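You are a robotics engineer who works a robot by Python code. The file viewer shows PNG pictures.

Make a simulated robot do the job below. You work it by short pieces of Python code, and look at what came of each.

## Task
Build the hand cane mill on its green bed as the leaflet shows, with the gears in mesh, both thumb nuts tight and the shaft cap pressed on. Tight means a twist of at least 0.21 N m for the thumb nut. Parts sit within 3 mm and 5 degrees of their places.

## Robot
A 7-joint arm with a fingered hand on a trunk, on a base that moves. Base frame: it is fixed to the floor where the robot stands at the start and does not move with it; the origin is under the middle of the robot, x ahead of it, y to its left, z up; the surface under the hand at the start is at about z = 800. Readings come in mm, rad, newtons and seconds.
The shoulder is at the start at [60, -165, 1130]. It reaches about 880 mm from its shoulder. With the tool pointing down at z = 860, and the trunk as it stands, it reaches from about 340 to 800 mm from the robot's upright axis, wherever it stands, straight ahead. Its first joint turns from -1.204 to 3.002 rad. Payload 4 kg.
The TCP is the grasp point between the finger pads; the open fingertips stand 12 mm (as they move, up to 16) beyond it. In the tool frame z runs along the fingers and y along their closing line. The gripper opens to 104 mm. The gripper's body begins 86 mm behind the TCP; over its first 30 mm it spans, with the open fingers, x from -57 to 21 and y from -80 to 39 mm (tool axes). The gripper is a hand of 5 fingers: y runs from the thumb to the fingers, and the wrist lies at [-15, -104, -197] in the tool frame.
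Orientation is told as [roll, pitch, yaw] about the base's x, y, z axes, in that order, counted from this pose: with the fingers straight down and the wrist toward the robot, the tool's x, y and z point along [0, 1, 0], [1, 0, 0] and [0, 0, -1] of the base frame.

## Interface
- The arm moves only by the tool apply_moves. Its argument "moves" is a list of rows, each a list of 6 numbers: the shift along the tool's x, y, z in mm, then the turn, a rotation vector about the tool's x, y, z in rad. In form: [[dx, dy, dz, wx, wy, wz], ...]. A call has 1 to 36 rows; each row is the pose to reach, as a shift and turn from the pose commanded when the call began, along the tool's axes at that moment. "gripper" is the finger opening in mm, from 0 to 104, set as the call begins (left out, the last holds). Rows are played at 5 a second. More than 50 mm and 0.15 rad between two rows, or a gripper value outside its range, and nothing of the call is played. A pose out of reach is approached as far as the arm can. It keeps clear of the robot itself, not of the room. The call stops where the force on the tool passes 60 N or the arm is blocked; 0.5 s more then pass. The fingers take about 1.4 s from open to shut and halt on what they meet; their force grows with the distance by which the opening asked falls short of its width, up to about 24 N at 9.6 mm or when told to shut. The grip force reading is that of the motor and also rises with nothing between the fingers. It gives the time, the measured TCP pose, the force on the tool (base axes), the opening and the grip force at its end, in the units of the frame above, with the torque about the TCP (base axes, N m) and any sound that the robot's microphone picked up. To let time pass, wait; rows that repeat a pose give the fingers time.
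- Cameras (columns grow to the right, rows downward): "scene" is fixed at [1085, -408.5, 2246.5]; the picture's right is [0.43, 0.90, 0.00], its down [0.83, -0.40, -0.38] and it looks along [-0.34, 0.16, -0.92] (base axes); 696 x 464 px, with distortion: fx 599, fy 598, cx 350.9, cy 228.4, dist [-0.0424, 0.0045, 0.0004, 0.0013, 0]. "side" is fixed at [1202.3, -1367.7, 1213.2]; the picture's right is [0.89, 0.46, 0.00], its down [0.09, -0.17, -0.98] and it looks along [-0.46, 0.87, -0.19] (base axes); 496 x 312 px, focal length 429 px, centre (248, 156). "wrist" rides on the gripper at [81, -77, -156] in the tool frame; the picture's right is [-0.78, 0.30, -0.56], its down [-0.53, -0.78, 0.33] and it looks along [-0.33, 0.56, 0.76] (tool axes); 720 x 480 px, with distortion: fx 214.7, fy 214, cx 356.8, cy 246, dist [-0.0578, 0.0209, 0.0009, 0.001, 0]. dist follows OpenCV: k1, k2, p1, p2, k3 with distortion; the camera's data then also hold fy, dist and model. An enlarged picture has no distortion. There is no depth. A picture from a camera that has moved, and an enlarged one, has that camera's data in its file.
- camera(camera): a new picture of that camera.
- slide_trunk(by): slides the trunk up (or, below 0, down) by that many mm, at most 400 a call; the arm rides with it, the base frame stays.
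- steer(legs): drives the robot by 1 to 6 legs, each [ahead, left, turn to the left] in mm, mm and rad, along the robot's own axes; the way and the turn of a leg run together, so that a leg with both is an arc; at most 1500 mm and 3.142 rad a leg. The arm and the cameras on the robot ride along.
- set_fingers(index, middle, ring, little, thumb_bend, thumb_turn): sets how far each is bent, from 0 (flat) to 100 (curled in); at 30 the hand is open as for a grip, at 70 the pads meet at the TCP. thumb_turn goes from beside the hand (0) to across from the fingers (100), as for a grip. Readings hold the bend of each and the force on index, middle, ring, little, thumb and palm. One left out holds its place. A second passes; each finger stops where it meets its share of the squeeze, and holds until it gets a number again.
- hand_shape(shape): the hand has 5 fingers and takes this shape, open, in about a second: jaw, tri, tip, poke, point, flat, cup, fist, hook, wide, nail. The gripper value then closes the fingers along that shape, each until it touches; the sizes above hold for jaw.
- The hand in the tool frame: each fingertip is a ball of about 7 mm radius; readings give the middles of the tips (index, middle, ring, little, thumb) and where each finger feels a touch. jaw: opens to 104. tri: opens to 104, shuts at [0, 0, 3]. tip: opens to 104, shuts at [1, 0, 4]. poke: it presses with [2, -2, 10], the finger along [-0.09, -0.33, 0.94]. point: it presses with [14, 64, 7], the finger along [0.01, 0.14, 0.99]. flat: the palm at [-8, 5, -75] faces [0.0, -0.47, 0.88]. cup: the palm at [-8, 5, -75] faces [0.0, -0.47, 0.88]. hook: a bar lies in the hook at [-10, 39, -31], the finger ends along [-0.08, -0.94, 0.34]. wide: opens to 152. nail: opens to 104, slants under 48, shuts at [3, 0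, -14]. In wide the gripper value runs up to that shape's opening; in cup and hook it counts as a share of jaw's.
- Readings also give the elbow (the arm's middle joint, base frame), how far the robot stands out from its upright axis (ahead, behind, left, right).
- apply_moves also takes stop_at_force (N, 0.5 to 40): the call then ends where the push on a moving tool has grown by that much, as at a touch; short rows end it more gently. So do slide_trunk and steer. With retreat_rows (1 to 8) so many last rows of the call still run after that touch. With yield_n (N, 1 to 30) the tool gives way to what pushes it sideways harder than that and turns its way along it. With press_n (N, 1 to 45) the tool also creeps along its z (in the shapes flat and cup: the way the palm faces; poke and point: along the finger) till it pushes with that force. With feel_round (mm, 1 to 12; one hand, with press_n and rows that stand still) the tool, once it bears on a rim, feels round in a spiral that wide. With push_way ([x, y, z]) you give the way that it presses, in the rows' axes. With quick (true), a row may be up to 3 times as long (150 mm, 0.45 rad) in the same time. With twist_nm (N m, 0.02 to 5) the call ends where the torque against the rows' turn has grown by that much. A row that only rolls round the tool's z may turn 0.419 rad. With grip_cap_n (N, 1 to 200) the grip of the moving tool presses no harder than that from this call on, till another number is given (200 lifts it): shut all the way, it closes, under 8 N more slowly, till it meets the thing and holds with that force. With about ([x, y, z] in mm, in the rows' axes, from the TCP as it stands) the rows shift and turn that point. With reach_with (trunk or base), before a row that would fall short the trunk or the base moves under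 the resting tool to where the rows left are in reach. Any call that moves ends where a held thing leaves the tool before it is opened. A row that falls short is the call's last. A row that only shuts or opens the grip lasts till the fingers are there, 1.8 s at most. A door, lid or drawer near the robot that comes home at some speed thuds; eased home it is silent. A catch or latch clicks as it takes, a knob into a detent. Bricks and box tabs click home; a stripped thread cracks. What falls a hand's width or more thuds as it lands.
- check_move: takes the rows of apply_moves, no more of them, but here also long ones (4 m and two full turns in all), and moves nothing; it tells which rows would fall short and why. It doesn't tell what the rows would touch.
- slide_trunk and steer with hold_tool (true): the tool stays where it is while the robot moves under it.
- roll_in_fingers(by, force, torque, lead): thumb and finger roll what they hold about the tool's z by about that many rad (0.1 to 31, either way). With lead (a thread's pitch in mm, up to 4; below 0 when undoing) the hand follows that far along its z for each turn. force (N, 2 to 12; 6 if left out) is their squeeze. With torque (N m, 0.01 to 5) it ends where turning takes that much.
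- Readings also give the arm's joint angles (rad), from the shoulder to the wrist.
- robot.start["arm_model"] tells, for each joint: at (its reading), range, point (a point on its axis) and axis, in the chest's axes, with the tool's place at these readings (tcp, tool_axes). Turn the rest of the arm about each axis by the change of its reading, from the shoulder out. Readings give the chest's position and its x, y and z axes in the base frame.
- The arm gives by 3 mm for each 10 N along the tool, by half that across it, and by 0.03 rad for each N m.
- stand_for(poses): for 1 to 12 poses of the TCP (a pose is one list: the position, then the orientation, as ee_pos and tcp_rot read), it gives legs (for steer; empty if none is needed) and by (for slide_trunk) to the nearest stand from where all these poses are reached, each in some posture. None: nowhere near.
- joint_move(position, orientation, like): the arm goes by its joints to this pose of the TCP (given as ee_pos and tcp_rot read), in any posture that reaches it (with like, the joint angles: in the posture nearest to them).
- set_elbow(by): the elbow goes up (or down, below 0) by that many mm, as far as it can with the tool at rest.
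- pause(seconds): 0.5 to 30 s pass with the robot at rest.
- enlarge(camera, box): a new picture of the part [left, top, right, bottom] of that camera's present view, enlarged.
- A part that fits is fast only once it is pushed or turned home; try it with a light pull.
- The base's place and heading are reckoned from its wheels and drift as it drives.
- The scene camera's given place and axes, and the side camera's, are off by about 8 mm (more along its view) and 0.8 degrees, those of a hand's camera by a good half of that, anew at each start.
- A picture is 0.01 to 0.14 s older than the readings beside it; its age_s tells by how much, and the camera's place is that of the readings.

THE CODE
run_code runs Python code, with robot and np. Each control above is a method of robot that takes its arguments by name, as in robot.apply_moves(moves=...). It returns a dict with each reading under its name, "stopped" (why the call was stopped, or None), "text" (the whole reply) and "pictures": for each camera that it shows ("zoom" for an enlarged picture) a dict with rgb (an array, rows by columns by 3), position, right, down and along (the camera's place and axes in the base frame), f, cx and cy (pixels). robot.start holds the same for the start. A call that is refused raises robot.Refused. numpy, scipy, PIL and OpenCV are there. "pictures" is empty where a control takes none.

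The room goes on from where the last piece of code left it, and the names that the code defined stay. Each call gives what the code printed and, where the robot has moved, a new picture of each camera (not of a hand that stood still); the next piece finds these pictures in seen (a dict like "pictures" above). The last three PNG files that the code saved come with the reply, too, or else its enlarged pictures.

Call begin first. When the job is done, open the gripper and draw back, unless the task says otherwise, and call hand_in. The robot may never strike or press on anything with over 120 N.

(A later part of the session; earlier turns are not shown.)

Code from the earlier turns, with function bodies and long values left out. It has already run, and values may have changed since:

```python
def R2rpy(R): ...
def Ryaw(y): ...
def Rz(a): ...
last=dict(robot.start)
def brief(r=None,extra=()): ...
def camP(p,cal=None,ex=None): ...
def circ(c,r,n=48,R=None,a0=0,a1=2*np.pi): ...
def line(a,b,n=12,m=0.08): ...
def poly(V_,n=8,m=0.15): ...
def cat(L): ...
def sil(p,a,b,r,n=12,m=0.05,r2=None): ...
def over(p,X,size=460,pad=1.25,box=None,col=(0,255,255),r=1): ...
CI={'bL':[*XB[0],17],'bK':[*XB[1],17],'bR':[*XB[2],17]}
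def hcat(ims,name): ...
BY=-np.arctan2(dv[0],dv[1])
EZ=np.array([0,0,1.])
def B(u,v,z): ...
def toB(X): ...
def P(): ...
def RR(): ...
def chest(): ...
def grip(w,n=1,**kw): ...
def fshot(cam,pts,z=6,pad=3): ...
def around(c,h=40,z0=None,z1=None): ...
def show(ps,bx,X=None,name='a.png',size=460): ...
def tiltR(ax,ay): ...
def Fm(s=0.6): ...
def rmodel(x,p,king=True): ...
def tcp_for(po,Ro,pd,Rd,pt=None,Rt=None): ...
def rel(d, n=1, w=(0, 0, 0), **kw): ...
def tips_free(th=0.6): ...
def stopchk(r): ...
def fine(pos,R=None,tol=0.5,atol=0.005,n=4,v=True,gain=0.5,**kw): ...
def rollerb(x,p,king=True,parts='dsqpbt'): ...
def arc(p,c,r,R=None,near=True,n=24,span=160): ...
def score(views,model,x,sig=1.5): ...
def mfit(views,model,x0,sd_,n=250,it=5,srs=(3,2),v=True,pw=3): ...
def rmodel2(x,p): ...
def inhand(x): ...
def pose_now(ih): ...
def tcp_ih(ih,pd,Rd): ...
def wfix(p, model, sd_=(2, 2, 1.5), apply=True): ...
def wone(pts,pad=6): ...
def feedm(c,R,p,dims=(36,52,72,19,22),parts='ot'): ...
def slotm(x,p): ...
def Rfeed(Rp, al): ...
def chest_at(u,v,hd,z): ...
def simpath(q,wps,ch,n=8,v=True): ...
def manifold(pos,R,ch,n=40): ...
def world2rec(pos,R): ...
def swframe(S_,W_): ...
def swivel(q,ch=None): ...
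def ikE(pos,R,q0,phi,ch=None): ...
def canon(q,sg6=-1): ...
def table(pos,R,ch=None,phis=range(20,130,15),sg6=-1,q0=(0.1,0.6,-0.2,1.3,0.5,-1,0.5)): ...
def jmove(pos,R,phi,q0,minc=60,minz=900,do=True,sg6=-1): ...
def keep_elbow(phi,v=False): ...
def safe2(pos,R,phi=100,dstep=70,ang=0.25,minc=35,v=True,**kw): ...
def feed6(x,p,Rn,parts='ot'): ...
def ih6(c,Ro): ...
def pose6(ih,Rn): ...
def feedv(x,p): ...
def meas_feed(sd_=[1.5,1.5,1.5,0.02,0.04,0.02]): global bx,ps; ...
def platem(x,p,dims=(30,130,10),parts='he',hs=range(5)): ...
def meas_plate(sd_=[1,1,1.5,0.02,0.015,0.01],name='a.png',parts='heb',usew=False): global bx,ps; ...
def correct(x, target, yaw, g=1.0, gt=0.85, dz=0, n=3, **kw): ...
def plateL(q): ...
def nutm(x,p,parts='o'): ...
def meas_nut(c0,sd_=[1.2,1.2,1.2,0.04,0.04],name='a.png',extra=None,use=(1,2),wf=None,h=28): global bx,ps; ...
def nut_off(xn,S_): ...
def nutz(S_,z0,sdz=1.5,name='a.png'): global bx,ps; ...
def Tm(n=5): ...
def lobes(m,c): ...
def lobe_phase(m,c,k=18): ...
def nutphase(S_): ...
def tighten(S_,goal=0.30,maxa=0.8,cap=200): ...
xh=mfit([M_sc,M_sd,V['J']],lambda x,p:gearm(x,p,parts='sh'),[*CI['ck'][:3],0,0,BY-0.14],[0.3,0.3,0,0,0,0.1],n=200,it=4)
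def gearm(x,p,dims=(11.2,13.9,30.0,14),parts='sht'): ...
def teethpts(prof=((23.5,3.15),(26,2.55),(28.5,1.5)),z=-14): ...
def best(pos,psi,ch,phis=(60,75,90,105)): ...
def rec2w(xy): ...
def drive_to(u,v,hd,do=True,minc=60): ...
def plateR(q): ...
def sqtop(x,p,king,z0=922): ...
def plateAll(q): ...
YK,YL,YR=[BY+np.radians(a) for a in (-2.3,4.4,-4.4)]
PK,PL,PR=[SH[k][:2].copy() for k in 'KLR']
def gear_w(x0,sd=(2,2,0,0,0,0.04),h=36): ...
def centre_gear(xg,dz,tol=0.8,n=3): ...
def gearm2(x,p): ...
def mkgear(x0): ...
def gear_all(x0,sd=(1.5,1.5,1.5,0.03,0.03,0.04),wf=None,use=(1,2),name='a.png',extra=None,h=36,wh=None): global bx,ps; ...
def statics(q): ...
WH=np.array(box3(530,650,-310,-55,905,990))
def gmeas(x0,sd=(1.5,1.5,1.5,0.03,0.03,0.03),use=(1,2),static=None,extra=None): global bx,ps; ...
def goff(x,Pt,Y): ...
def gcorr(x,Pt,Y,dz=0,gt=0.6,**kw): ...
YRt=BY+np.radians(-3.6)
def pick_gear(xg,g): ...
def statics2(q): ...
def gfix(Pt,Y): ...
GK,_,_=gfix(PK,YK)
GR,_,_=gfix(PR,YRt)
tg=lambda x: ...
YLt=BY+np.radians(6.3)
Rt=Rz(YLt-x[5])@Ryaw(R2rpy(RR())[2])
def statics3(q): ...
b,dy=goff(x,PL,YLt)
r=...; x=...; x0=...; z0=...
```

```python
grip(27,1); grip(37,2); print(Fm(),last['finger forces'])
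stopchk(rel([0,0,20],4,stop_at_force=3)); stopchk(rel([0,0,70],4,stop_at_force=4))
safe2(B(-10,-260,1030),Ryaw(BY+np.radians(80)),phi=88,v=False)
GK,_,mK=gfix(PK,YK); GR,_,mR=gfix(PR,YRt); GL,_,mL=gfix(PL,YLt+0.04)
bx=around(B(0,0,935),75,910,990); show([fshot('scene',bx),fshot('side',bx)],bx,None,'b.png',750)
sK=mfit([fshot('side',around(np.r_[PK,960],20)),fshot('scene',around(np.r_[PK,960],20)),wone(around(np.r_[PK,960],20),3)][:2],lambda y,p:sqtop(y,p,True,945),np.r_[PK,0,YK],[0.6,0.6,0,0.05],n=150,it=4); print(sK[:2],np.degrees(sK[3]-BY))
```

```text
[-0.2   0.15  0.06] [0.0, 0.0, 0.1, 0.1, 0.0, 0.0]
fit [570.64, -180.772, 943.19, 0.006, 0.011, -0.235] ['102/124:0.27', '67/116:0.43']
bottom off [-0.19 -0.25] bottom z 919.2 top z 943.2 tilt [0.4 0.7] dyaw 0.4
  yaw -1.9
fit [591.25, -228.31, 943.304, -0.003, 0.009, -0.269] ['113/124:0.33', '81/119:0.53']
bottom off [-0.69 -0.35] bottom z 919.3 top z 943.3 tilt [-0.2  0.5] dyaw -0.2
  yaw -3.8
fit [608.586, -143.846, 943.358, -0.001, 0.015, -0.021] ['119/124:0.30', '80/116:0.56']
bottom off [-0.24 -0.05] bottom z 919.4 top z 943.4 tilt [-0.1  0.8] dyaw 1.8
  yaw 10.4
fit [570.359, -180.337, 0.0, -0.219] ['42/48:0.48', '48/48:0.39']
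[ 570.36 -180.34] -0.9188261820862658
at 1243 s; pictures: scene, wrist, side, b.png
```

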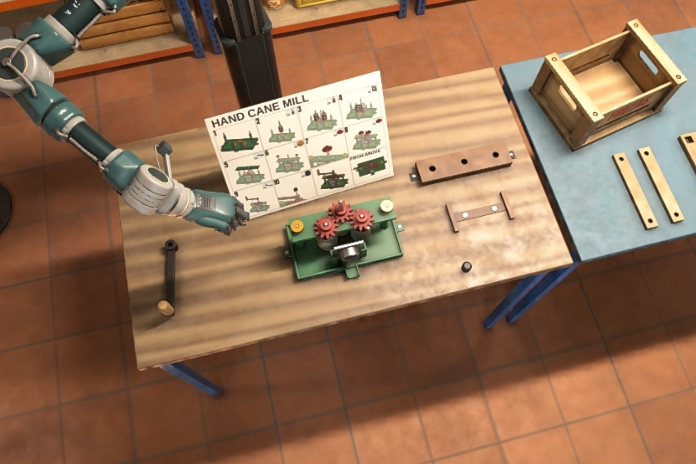

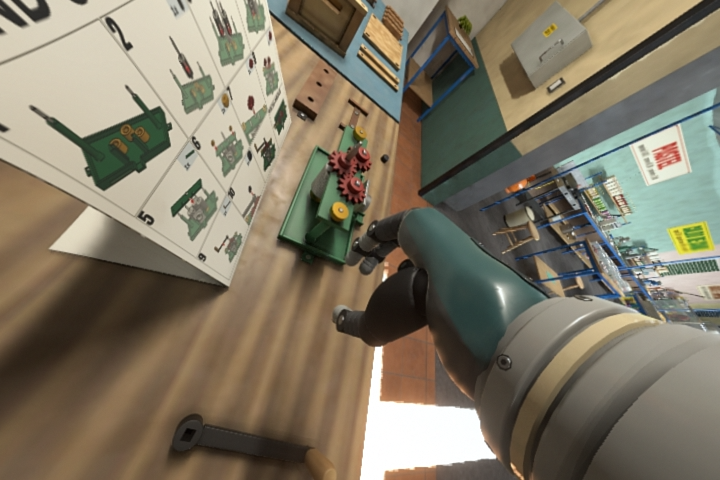

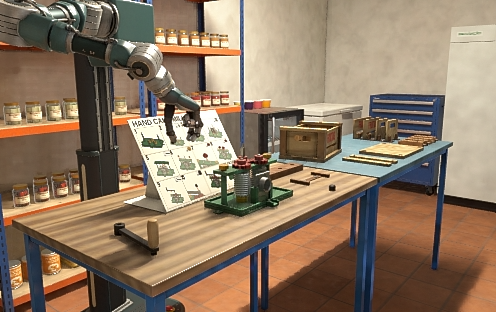

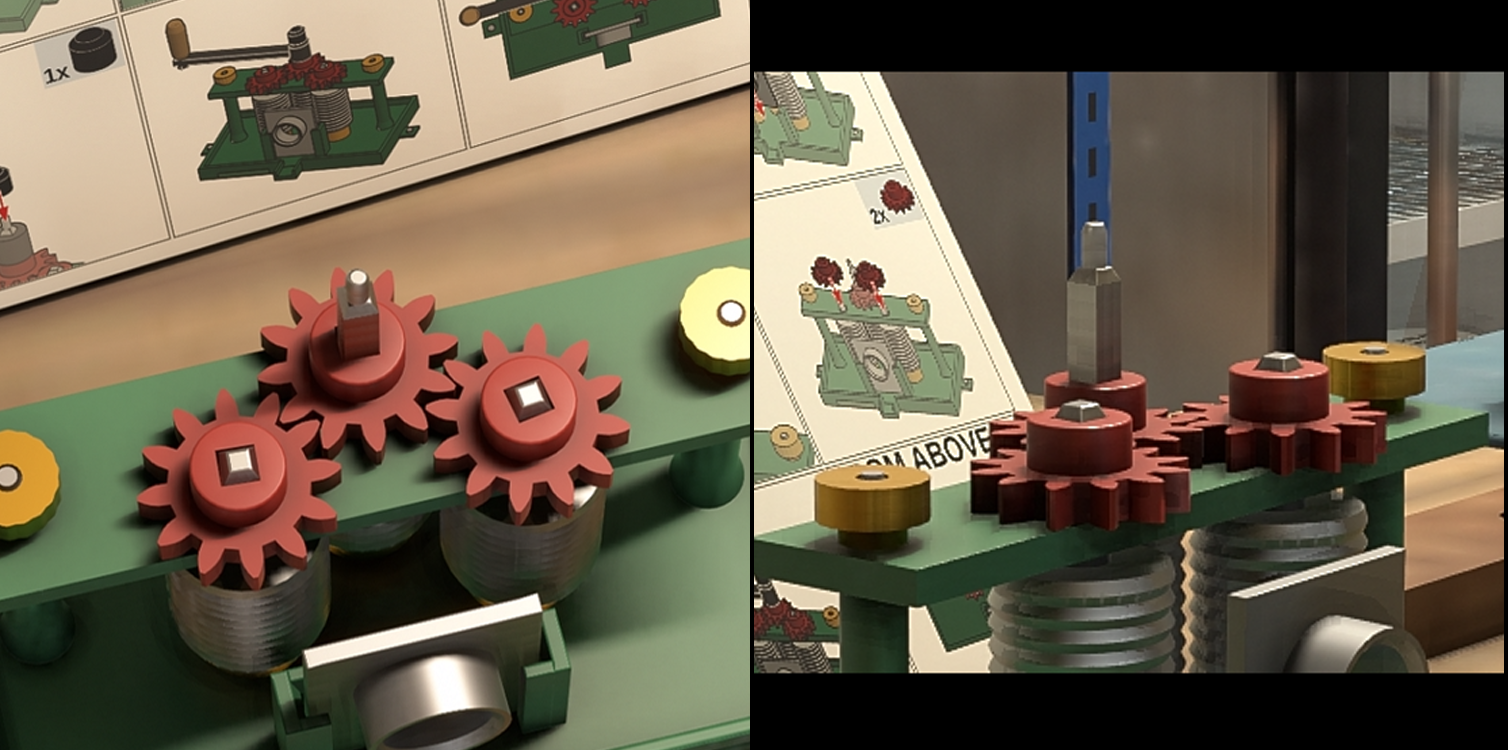

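```python
safe2(B(75,0,1010),Ryaw(BY+np.radians(30)),phi=88)
ms={}
for k,Pt in (('L',PL),('R',PR),('K',PK)):
    ms[k]=wone(around(np.r_[Pt,945],16,938,950),2)
pf=wone(WH,3); wfix(pf,lambda q:cat([gearm(GR,q,parts='th'),gearm(GK,q,parts='t'),gearm(GL,q,parts='th')]),(2,2,0.7))
ims=[]
for k,Gx in (('L',GL),('R',GR),('K',GK)):
    m=ms[k]; m['fix']=pf['fix']
    ims.append(over(m,gearm(Gx,m,parts='sh')[0],520))
hcat(ims,'a.png')
```

```text
at [ 657.4 -197.2 1009.7] [-0.    0.    0.32] q [ 1.19  0.52 -1.51  1.52  0.76 -0.96  0.87] F [-0.1, 0.3, -0.4] clear 172 margin 0.93 sw 83 chest z 1374.8
fit [1.239, 0.003, 0.8] ['253/280:0.28']
at 1251 s; pictures: scene, wrist, side, a.png
```

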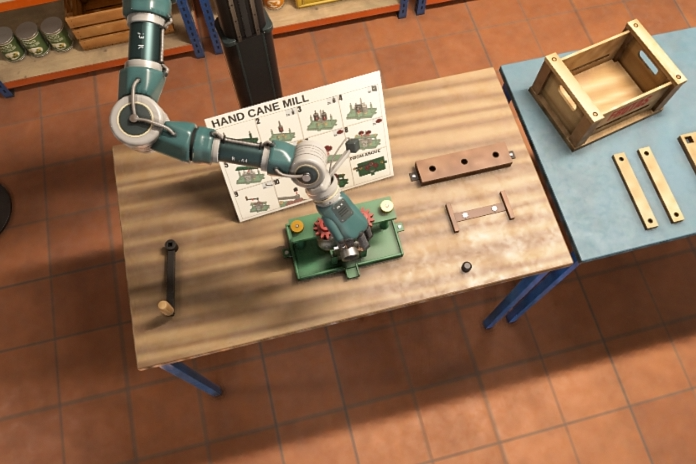

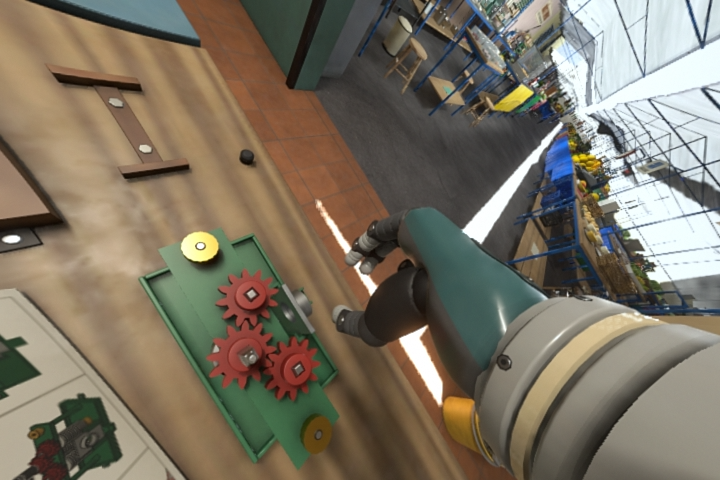

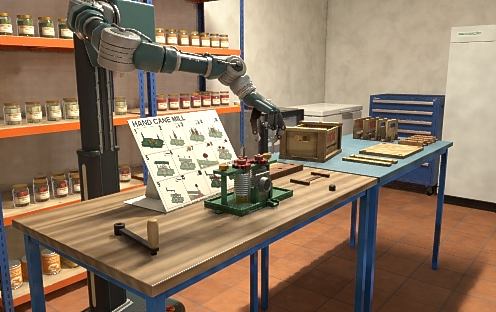

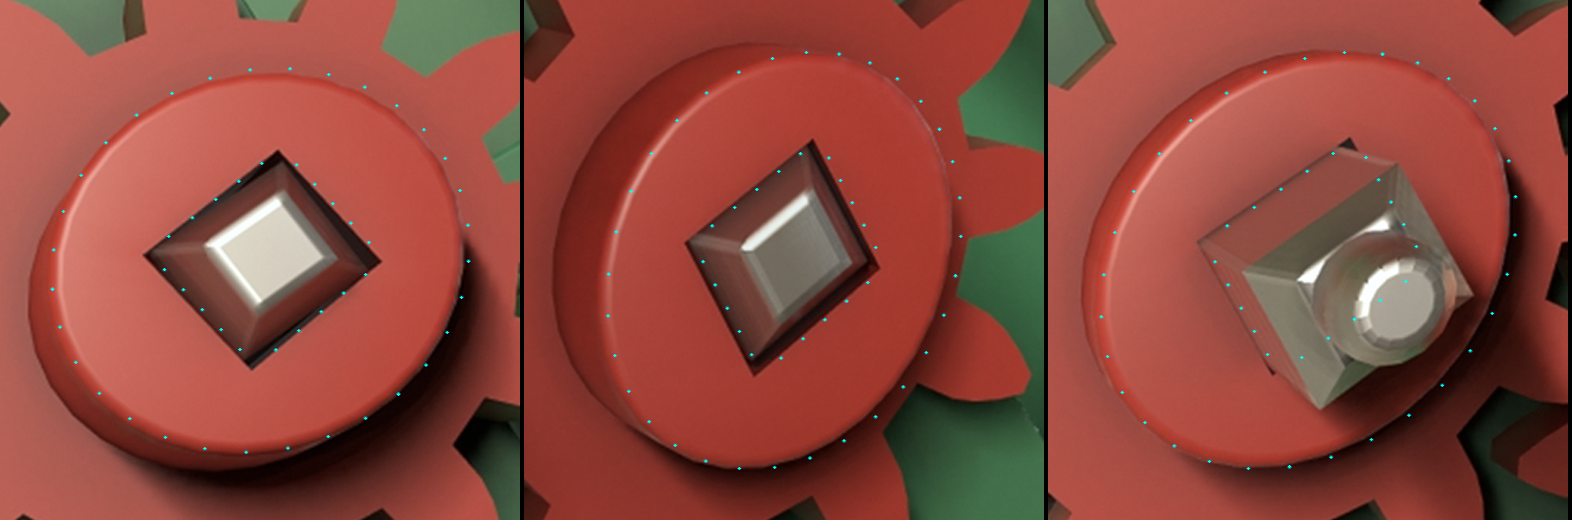

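```python
print(xh if 'xh' in globals() else None)
ch=chest()
print(best(B(2,-435,816),82,ch)); print(best(B(-15,-75,958),-2,ch)); print(best(B(-15,-75,1010),-2,ch))
print(best(B(2,-435,816),82,(ch[0]-[0,0,60],ch[1])))
def crankm(x,p,parts='hsbk',Lh=168):
    # x: hub top centre, tilts, yaw (bar direction)
    c=np.array(x[:3]); R=tiltR(x[3],x[4])@Rz(x[5]); a=R[:,2]; f=lambda u,v,z:c+R@np.array([u,v,z]); L=[]
    if 'h' in parts:
        L.append(circ(c,13.8,32,R))
        if p['cam']=='side': L+=[sil(p,c-a*2,c-a*24,13.9,8),arc(p,c-a*25.7,13.8,R,n=10,span=130)]
    if 's' in parts: L.append(poly([f(sx*5.6,sy*5.6,0) for sx,sy in((1,1),(-1,1),(-1,-1),(1,-1))],5))
    if 'b' in parts:
        o=R.T@(camP(p)[0]-c); sg=np.sign(o[1])
        L+=[line(f(15,9,-8),f(150,9,-8),24,0.02),line(f(15,-9,-8),f(150,-9,-8),24,0.02)]
        if p['cam']=='side' or abs(o[1])>0.3*o[2]: L+=[line(f(15,9*sg,-18),f(150,9*sg,-18),24,0.02)]
    if 'k' in parts: L+=[sil(p,f(Lh,0,8),f(Lh,0,42),RH,8)]
    return cat(L)
RH=12.0
x0=np.r_[428.8,-584.1,826,0,0,BY+np.radians(-8)]
bx=np.array([B(u,v,z) for u in(-95,120) for v in(-480,-400) for z in (798,885)])
ps=[fshot('scene',bx),fshot('side',bx)]
XC=mfit(ps,lambda x,p:crankm(x,p,'hsb'),x0,(0.7,0.7,0.5,0.005,0.005,0.01),n=150,it=4); print(np.degrees(XC[5]-BY))
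hcat([over(p,crankm(XC,p)[0],900,1.1) for p in ps],'a.png')
```

```text
[ 428.79 -584.13  825.97    0.      0.     -0.35]
sw60 m0.60 cl146 e0 q2 0.74 | sw75 m0.60 cl162 e0 q2 0.81 | sw90 m0.60 cl175 e0 q2 0.87 | sw105 m0.51 cl186 e0 q2 0.90
sw60 m0.54 cl54 e0 q2 0.58 | sw75 m0.60 cl93 e0 q2 0.64 | sw90 m0.65 cl114 e0 q2 0.64 | sw105 m0.52 cl114 e0 q2 0.57
sw60 m0.42 cl83 e0 q2 0.60 | sw75 m0.50 cl125 e0 q2 0.66 | sw90 m0.56 cl147 e0 q2 0.67 | sw105 m0.54 cl147 e0 q2 0.61
sw60 m0.63 cl144 e0 q2 0.83 | sw75 m0.75 cl161 e0 q2 0.94 | sw90 m0.83 cl175 e0 q2 1.03 | sw105 m0.57 cl184 e0 q2 1.08
fit [428.897, -584.222, 826.122, -0.016, 0.008, -0.343] ['72/100:0.42', '99/150:0.51']
-8.032590109915077
at 1251 s; pictures: a.png
```

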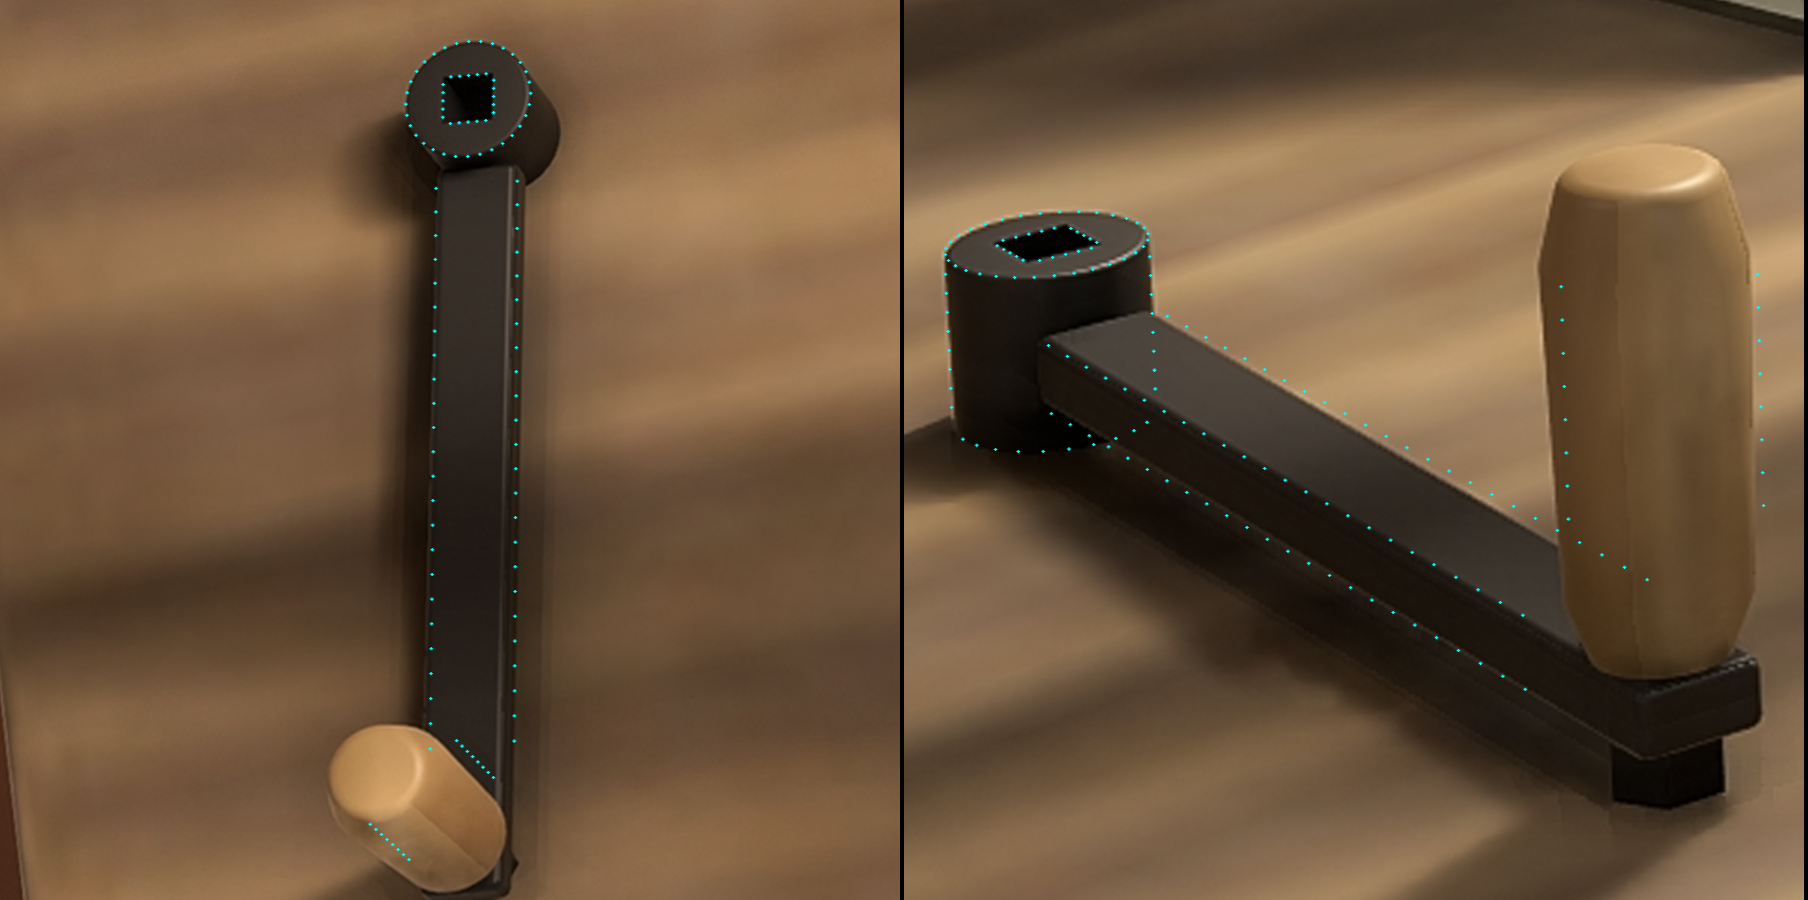

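```python
def crankm(x,p,parts='hsb',D=None):
    hw,zt,zb,Lh,rk=D if D is not None else CD
    c=np.array(x[:3]); R=tiltR(x[3],x[4])@Rz(x[5]); a=R[:,2]; f=lambda u,v,z:c+R@np.array([u,v,z]); L=[]
    if 'h' in parts:
        L.append(circ(c,13.8,32,R))
        if p['cam']=='side': L+=[sil(p,c-a*2,c-a*24,13.9,8),arc(p,c-a*25.7,13.8,R,n=10,span=130)]
    if 's' in parts: L.append(poly([f(sx*5.6,sy*5.6,0) for sx,sy in((1,1),(-1,1),(-1,-1),(1,-1))],5))
    if 'b' in parts:
        o=R.T@(camP(p)[0]-c); sg=np.sign(o[1])
        L+=[line(f(20,-hw*sg,zt),f(140,-hw*sg,zt),30,0.02),line(f(20,hw*sg,zb if abs(o[1])>hw else zt),f(140,hw*sg,zb if abs(o[1])>hw else zt),30,0.02)]
    if 'k' in parts: L+=[sil(p,f(Lh,0,4),f(Lh,0,38),rk-1,10,r2=rk)]
    return cat(L)
CD=(8.8,-8.3,-17.7,166,12.5)
def mm(y,p): return crankm(np.r_[y[:3],0,0,y[3]],p,'hsbk',D=y[4:])
y=mfit(ps,mm,np.r_[XC[:3],XC[5],CD],(0.4,0.4,0.3,0.01,0.6,0.6,0.6,2,0.7),n=300,it=6); CD=tuple(y[4:]); XC=np.r_[y[:3],0,0,y[3]]; print(np.degrees(XC[5]-BY),CD)
hcat([over(p,crankm(XC,p,'hsbk')[0],800,1.25) for p in ps],'a.png')
```

```text
fit [428.84, -584.353, 826.06, -0.357, 8.987, -8.981, -16.059, 169.938, 12.95] ['126/132:0.15', '138/158:0.22']
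-8.820338003081021 (np.float64(8.986891603107496), np.float64(-8.98129276372459), np.float64(-16.05866365141272), np.float64(169.93824865889846), np.float64(12.950190770549813))
at 1251 s; pictures: a.png
```

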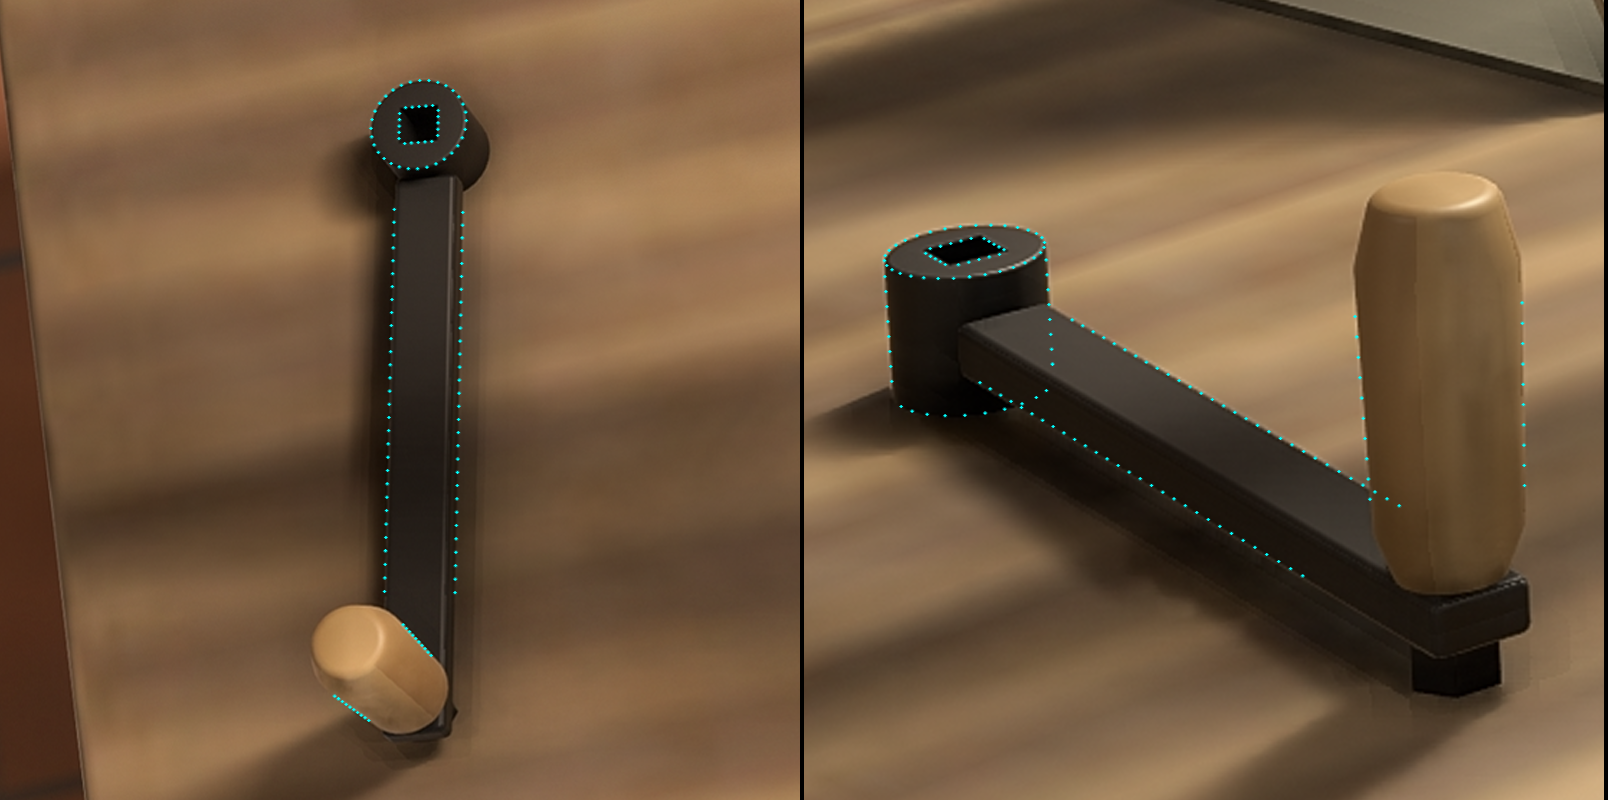

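```python
bd=np.array([np.cos(XC[5]),np.sin(XC[5]),0]); Rc=Ryaw(XC[5]+np.pi/2)
gp=XC[:3]+bd*74; gp[2]=815.8
safe2(B(20,-200,1030),Ryaw(BY+np.radians(55)),phi=88,v=False)
safe2(np.r_[gp[:2],960],Rc,phi=88,v=False)
grip(36,1)
safe2(gp+[0,0,30],Rc,phi=85)
def crank_w(x0,sd=(2,2,0,0,0,0.01),parts='hsb'):
    R=Rz(x0[5]); m=wone(np.array([x0[:3]+R@np.array([u,v,z]) for u in(-20,110) for v in(-20,20) for z in(-28,2)]),3)
    return mfit([m],lambda x,p:crankm(x,p,parts),x0,sd,n=200,it=5),m
xw,m=crank_w(XC); print(xw-XC)
hcat([over(m,crankm(xw,m)[0],700)],'a.png')
```

```text
at [ 497.2 -609.3  845.2] [0.   0.   1.22] q [ 0.47  0.93 -0.69  0.85  1.9  -1.17 -1.79] F [-0.3, -0.8, -0.1] clear 195 margin 0.81 sw 82 chest z 1375.0
fit [428.043, -584.929, 826.06, 0.0, 0.0, -0.362] ['61/112:0.41']
[-0.8  -0.58  0.    0.    0.   -0.01]
at 1268 s; pictures: scene, wrist, side, a.png
```

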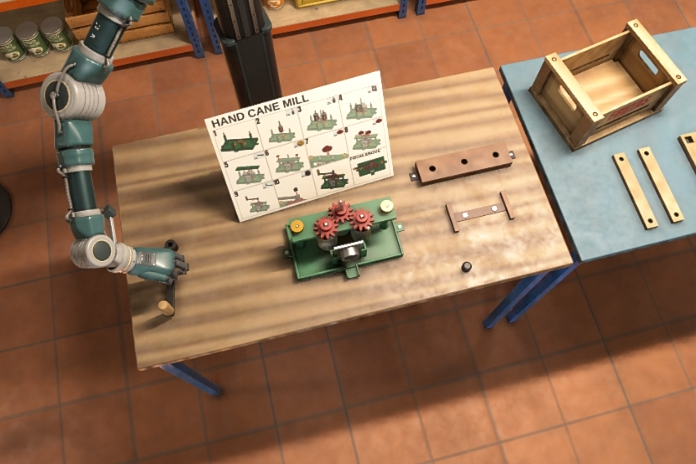

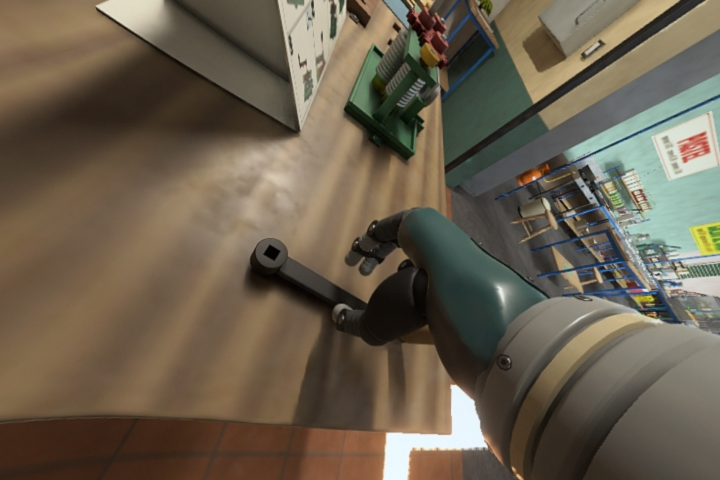

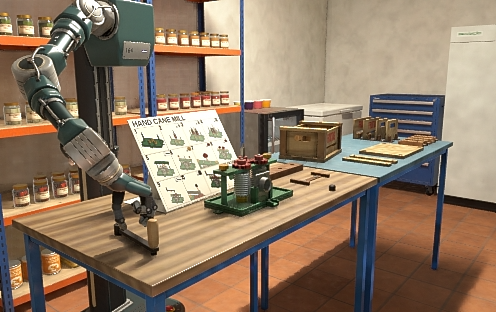

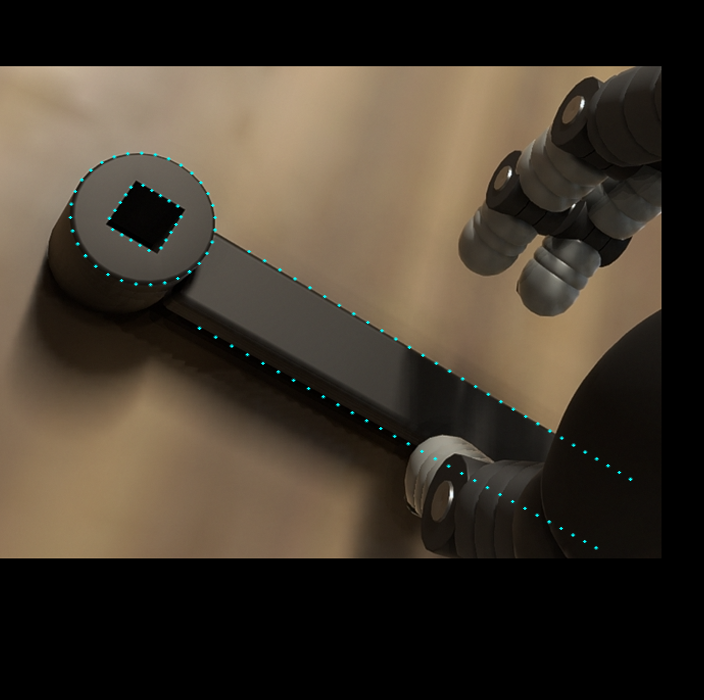

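```python
g2=xw[:3]+np.array([np.cos(xw[5]),np.sin(xw[5]),0])*74; g2[2]=815.8
stopchk(rel(g2-P(),8,stop_at_force=2.5))
bx=around(gp,45,795,870); ps=[fshot('side',bx),wone(bx)]
tp=np.array([P()+RR()@np.array(last['fingertips'][i]) for i in (0,1,4)]); print(tp,P(),Fm())
show(ps,bx,lambda p:np.vstack([tp,crankm(XC,p)[0]]+[circ(t,7,16,camP(p)[1].T)[0] for t in tp]),size=750)
```

```text
[[ 498.79 -585.3   812.42]
 [ 515.59 -591.19  812.48]
 [ 489.23 -636.57  812.5 ]] [ 498.73 -612.04  816.4 ] [ 0.08 -0.11 -0.25]
at 1271 s; pictures: scene, wrist, side, a.png
```

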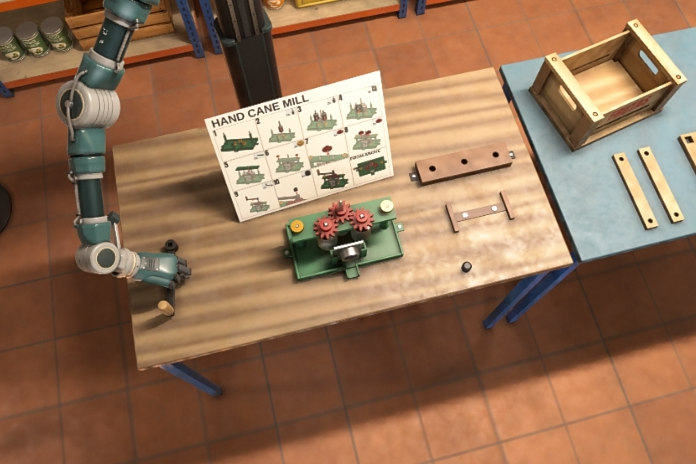

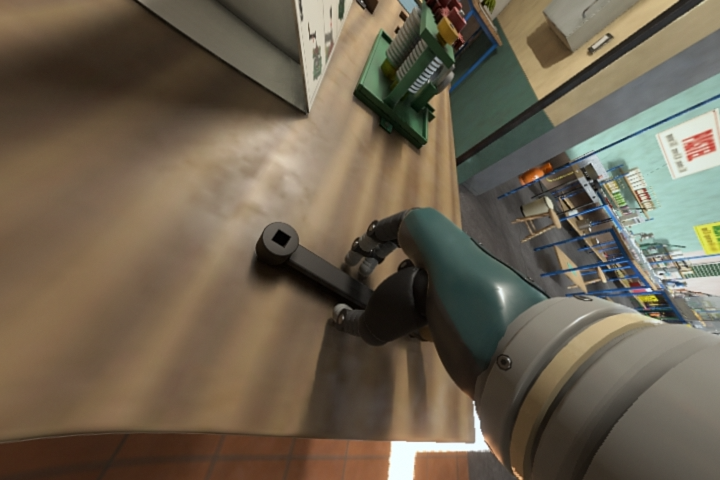

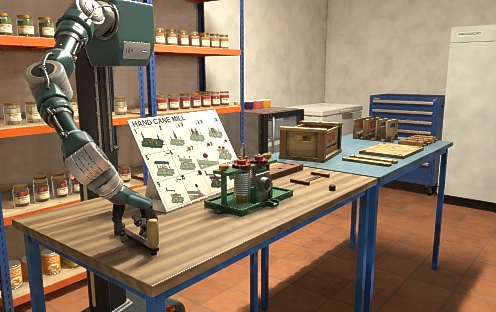

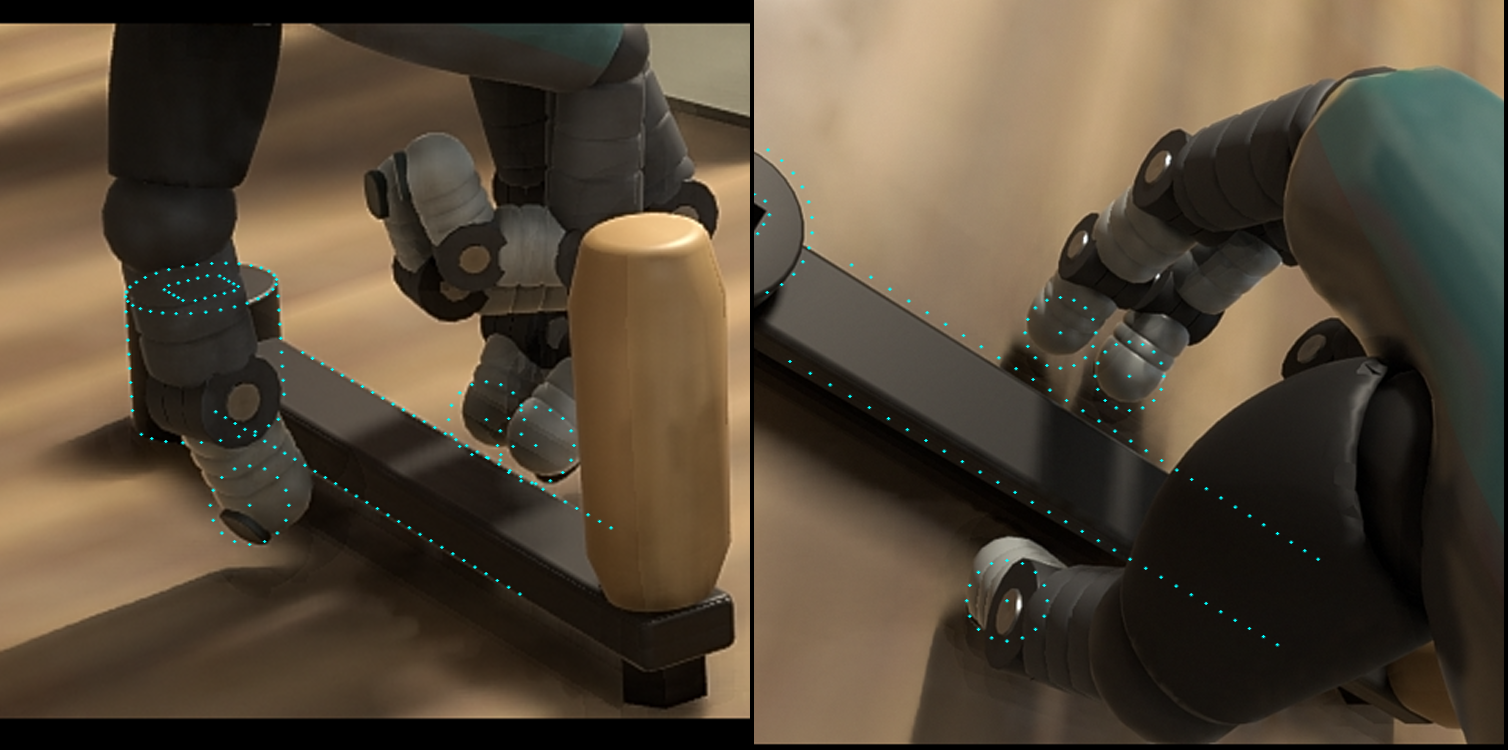

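```python
stopchk(rel(np.array([0,0,-0.8])+RR()@np.array([0,-0.7,0]),1))
T0,F0=Tm(6)
grip(22,1); grip(0,4,grip_cap_n=20); brief(extra=('finger forces','fingertips','touch'))
T1,F1=Tm(3); print('gripped',RR().T@(T1-T0),F1-F0)
stopchk(rel([0,0,6],6)); T2,F2=Tm(8); print('lifted T(tool)',(RR().T@(T2-T0)).round(3),'F',F2-F0); brief(extra=('finger forces','fingertips','touch'))
def crank_all(x0,sd=(1.5,1.5,1.5,0.03,0.03,0.02),name='a.png',wf=None,use=(0,1,2),extra=None):
    global ps,bx
    R=Rz(x0[5]); bx=np.array([x0[:3]+R@np.array([u,v,z]) for u in(-25,195) for v in(-25,25) for z in(-40,60)])
    bw=np.array([x0[:3]+R@np.array([u,v,z]) for u in(-25,100) for v in(-25,25) for z in(-35,5)])
    ps=[fshot('scene',bx),fshot('side',bx),wone(bw,3)]
    if wf is not None:
        pf=wone(WH,3); wfix(pf,wf,(2,2,0.7)); ps[2]['fix']=pf['fix']
    md=lambda x,p:crankm(x,p,'hsb' if p['cam']=='wrist' else 'hsbk')
    x=mfit([ps[i] for i in use],md,x0,sd,n=300,it=6)
    if name: hcat([over(p,md(x,p)[0] if extra is None else np.vstack([md(x,p)[0],extra(p)]),620,1.0,box=(bw if p['cam']=='wrist' else bx)) for p in ps],name)
    return x
x=crank_all(XC+[0,0,5,0,0,0],use=(0,1)); print(x-XC, 'tilt in crank axes',np.degrees(Rz(x[5]).T@np.r_[x[3:5],0]))
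```

```text
t 1278.4 pos [497.3, -613.6, 815.1] rot [0.004, 0.0, 1.214] F [-0.1, -1.1, 0.5] T [-0.02, 0.04, -0.03] w 12.5 gf 20.0 stop None finger forces [9.2, 8.4, 0.1, 0.0, 18.2, 0.0] fingertips [[9.8, 14.7, 3.8], [-8.8, 13.6, 3.7], [-25.4, -5.8, -63.8], [-36.3, -6.1, -68.7], [0.1, -15.2, 3.1]] touch [[8.9, 9.2, 4.9], [-9.9, 8.0, 5.2], None, None, [-1.4, -9.0, 2.7]]
gripped [-0.   -0.    0.03] [ 0.23 -0.33  0.37]
lifted T(tool) [-0.    0.03  0.01] F [ 0.17  0.24 -2.19]
t 1285.5 pos [497.4, -613.6, 821.7] rot [0.005, 0.0, 1.217] F [0.5, 0.5, -2.6] T [-0.03, 0.04, 0.01] w 12.5 gf 19.9 stop None finger forces [9.4, 8.6, 0.0, 0.0, 18.1, 0.0] fingertips [[9.1, 12.7, 4.6], [-8.8, 13.6, 3.7], [-25.3, -3.9, -64.4], [-37.5, -4.6, -71.1], [0.1, -15.2, 3.1]] touch [[8.7, 8.4, 4.1], [-8.5, 9.2, 4.1], None, None, [0.0, -8.0, 2.9]]
fit [429.72, -585.345, 835.647, 0.008, 0.055, -0.345] ['89/132:0.25', '87/158:0.42']
[ 0.88 -0.99  9.59  0.01  0.06  0.01] tilt in crank axes [-0.62  3.14  0.  ]
at 1285 s; pictures: scene, wrist, side, a.png
```

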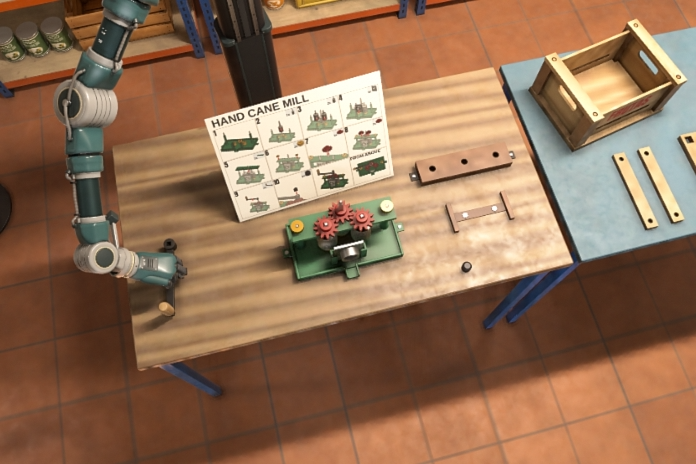

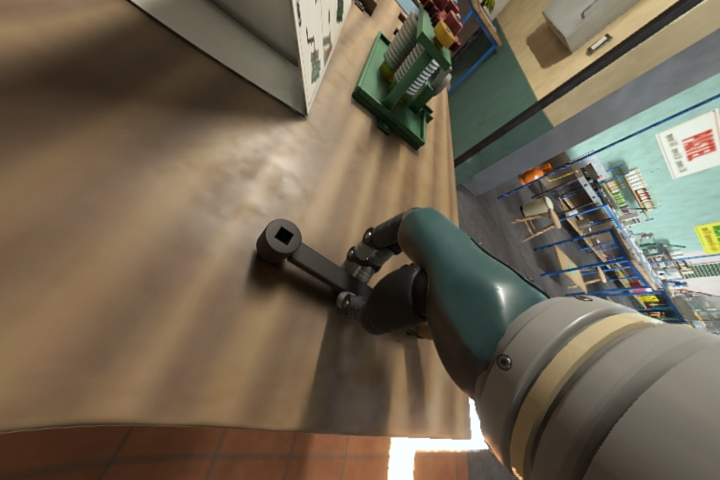

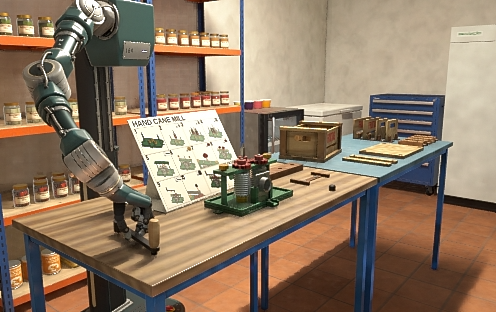

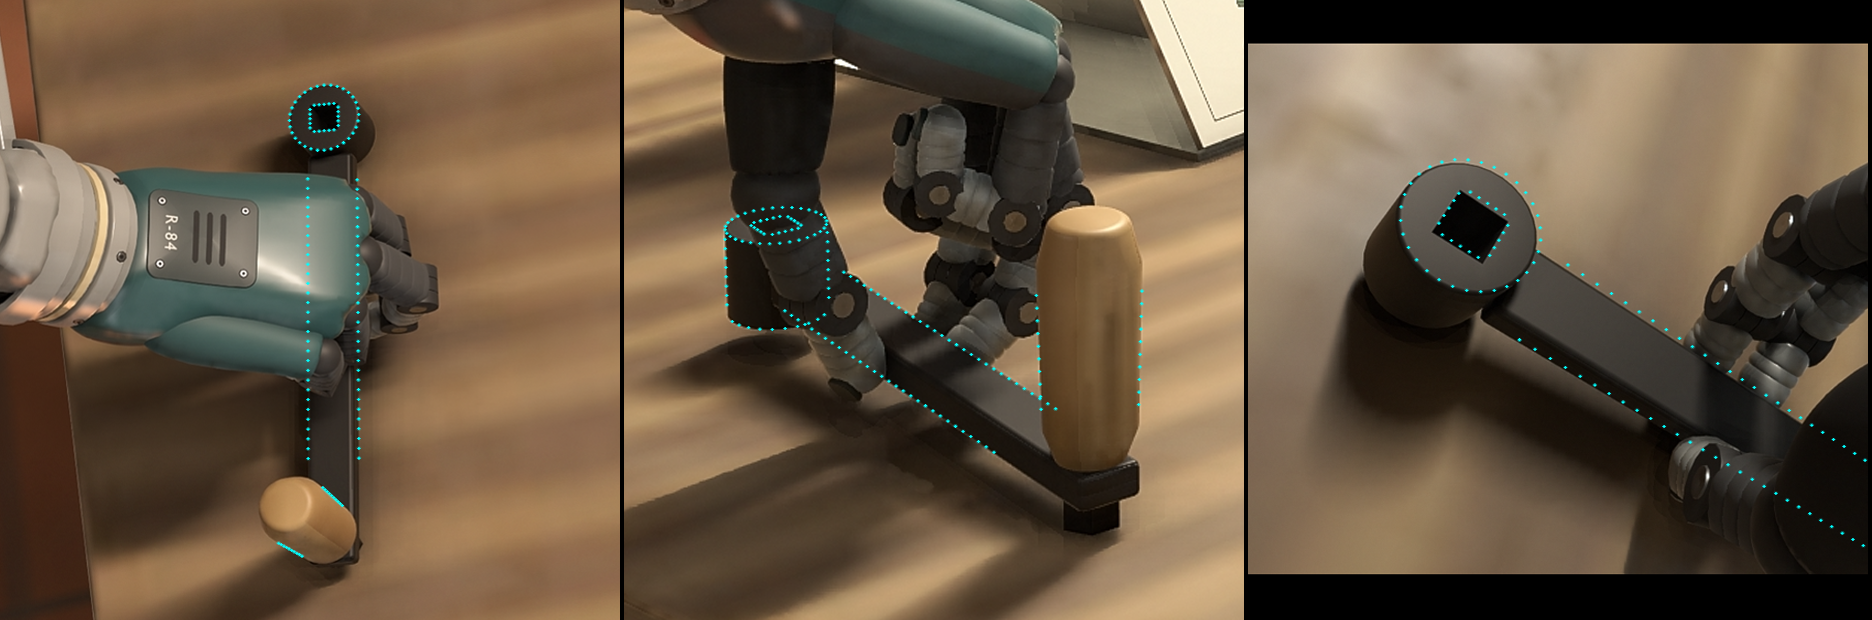

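```python
r=rel([0,0,-6.5],8,stop_at_force=4); print(r['stopped'],Fm())
grip(18,1); grip(34,2); print(Fm(),last['finger forces'])
XC2=crank_all(XC,sd=(1,1,0.3,0.003,0.003,0.015),use=(0,1),name=None); print(XC2-XC)
bd=np.array([np.cos(XC2[5]),np.sin(XC2[5]),0])
r=rel(bd*21,7,[0,0,XC2[5]-XC[5]],stop_at_force=2); stopchk(r)
print(toB(P()),(P()-XC2[:3])@bd,(P()-XC2[:3])@np.cross(EZ,bd))
bx=around(P()+bd*35+[0,0,30],60,795,900); ps=[fshot('scene',bx),fshot('side',bx)]
show(ps,bx,None,size=750)
```

```text
None [ 0.12  0.3  -2.23]
[-0.16  0.11 -0.25] [0.1, 0.0, 0.0, 0.1, 0.1, 0.0]
fit [428.727, -585.072, 826.011, -0.004, 0.001, -0.352] ['87/132:0.25', '105/158:0.26']
[-0.11 -0.72 -0.05 -0.    0.    0.  ]
[  22.01 -442.51  815.2 ] 95.90071242997954 -2.6493391786873346
at 1293 s; pictures: scene, wrist, side, a.png
```

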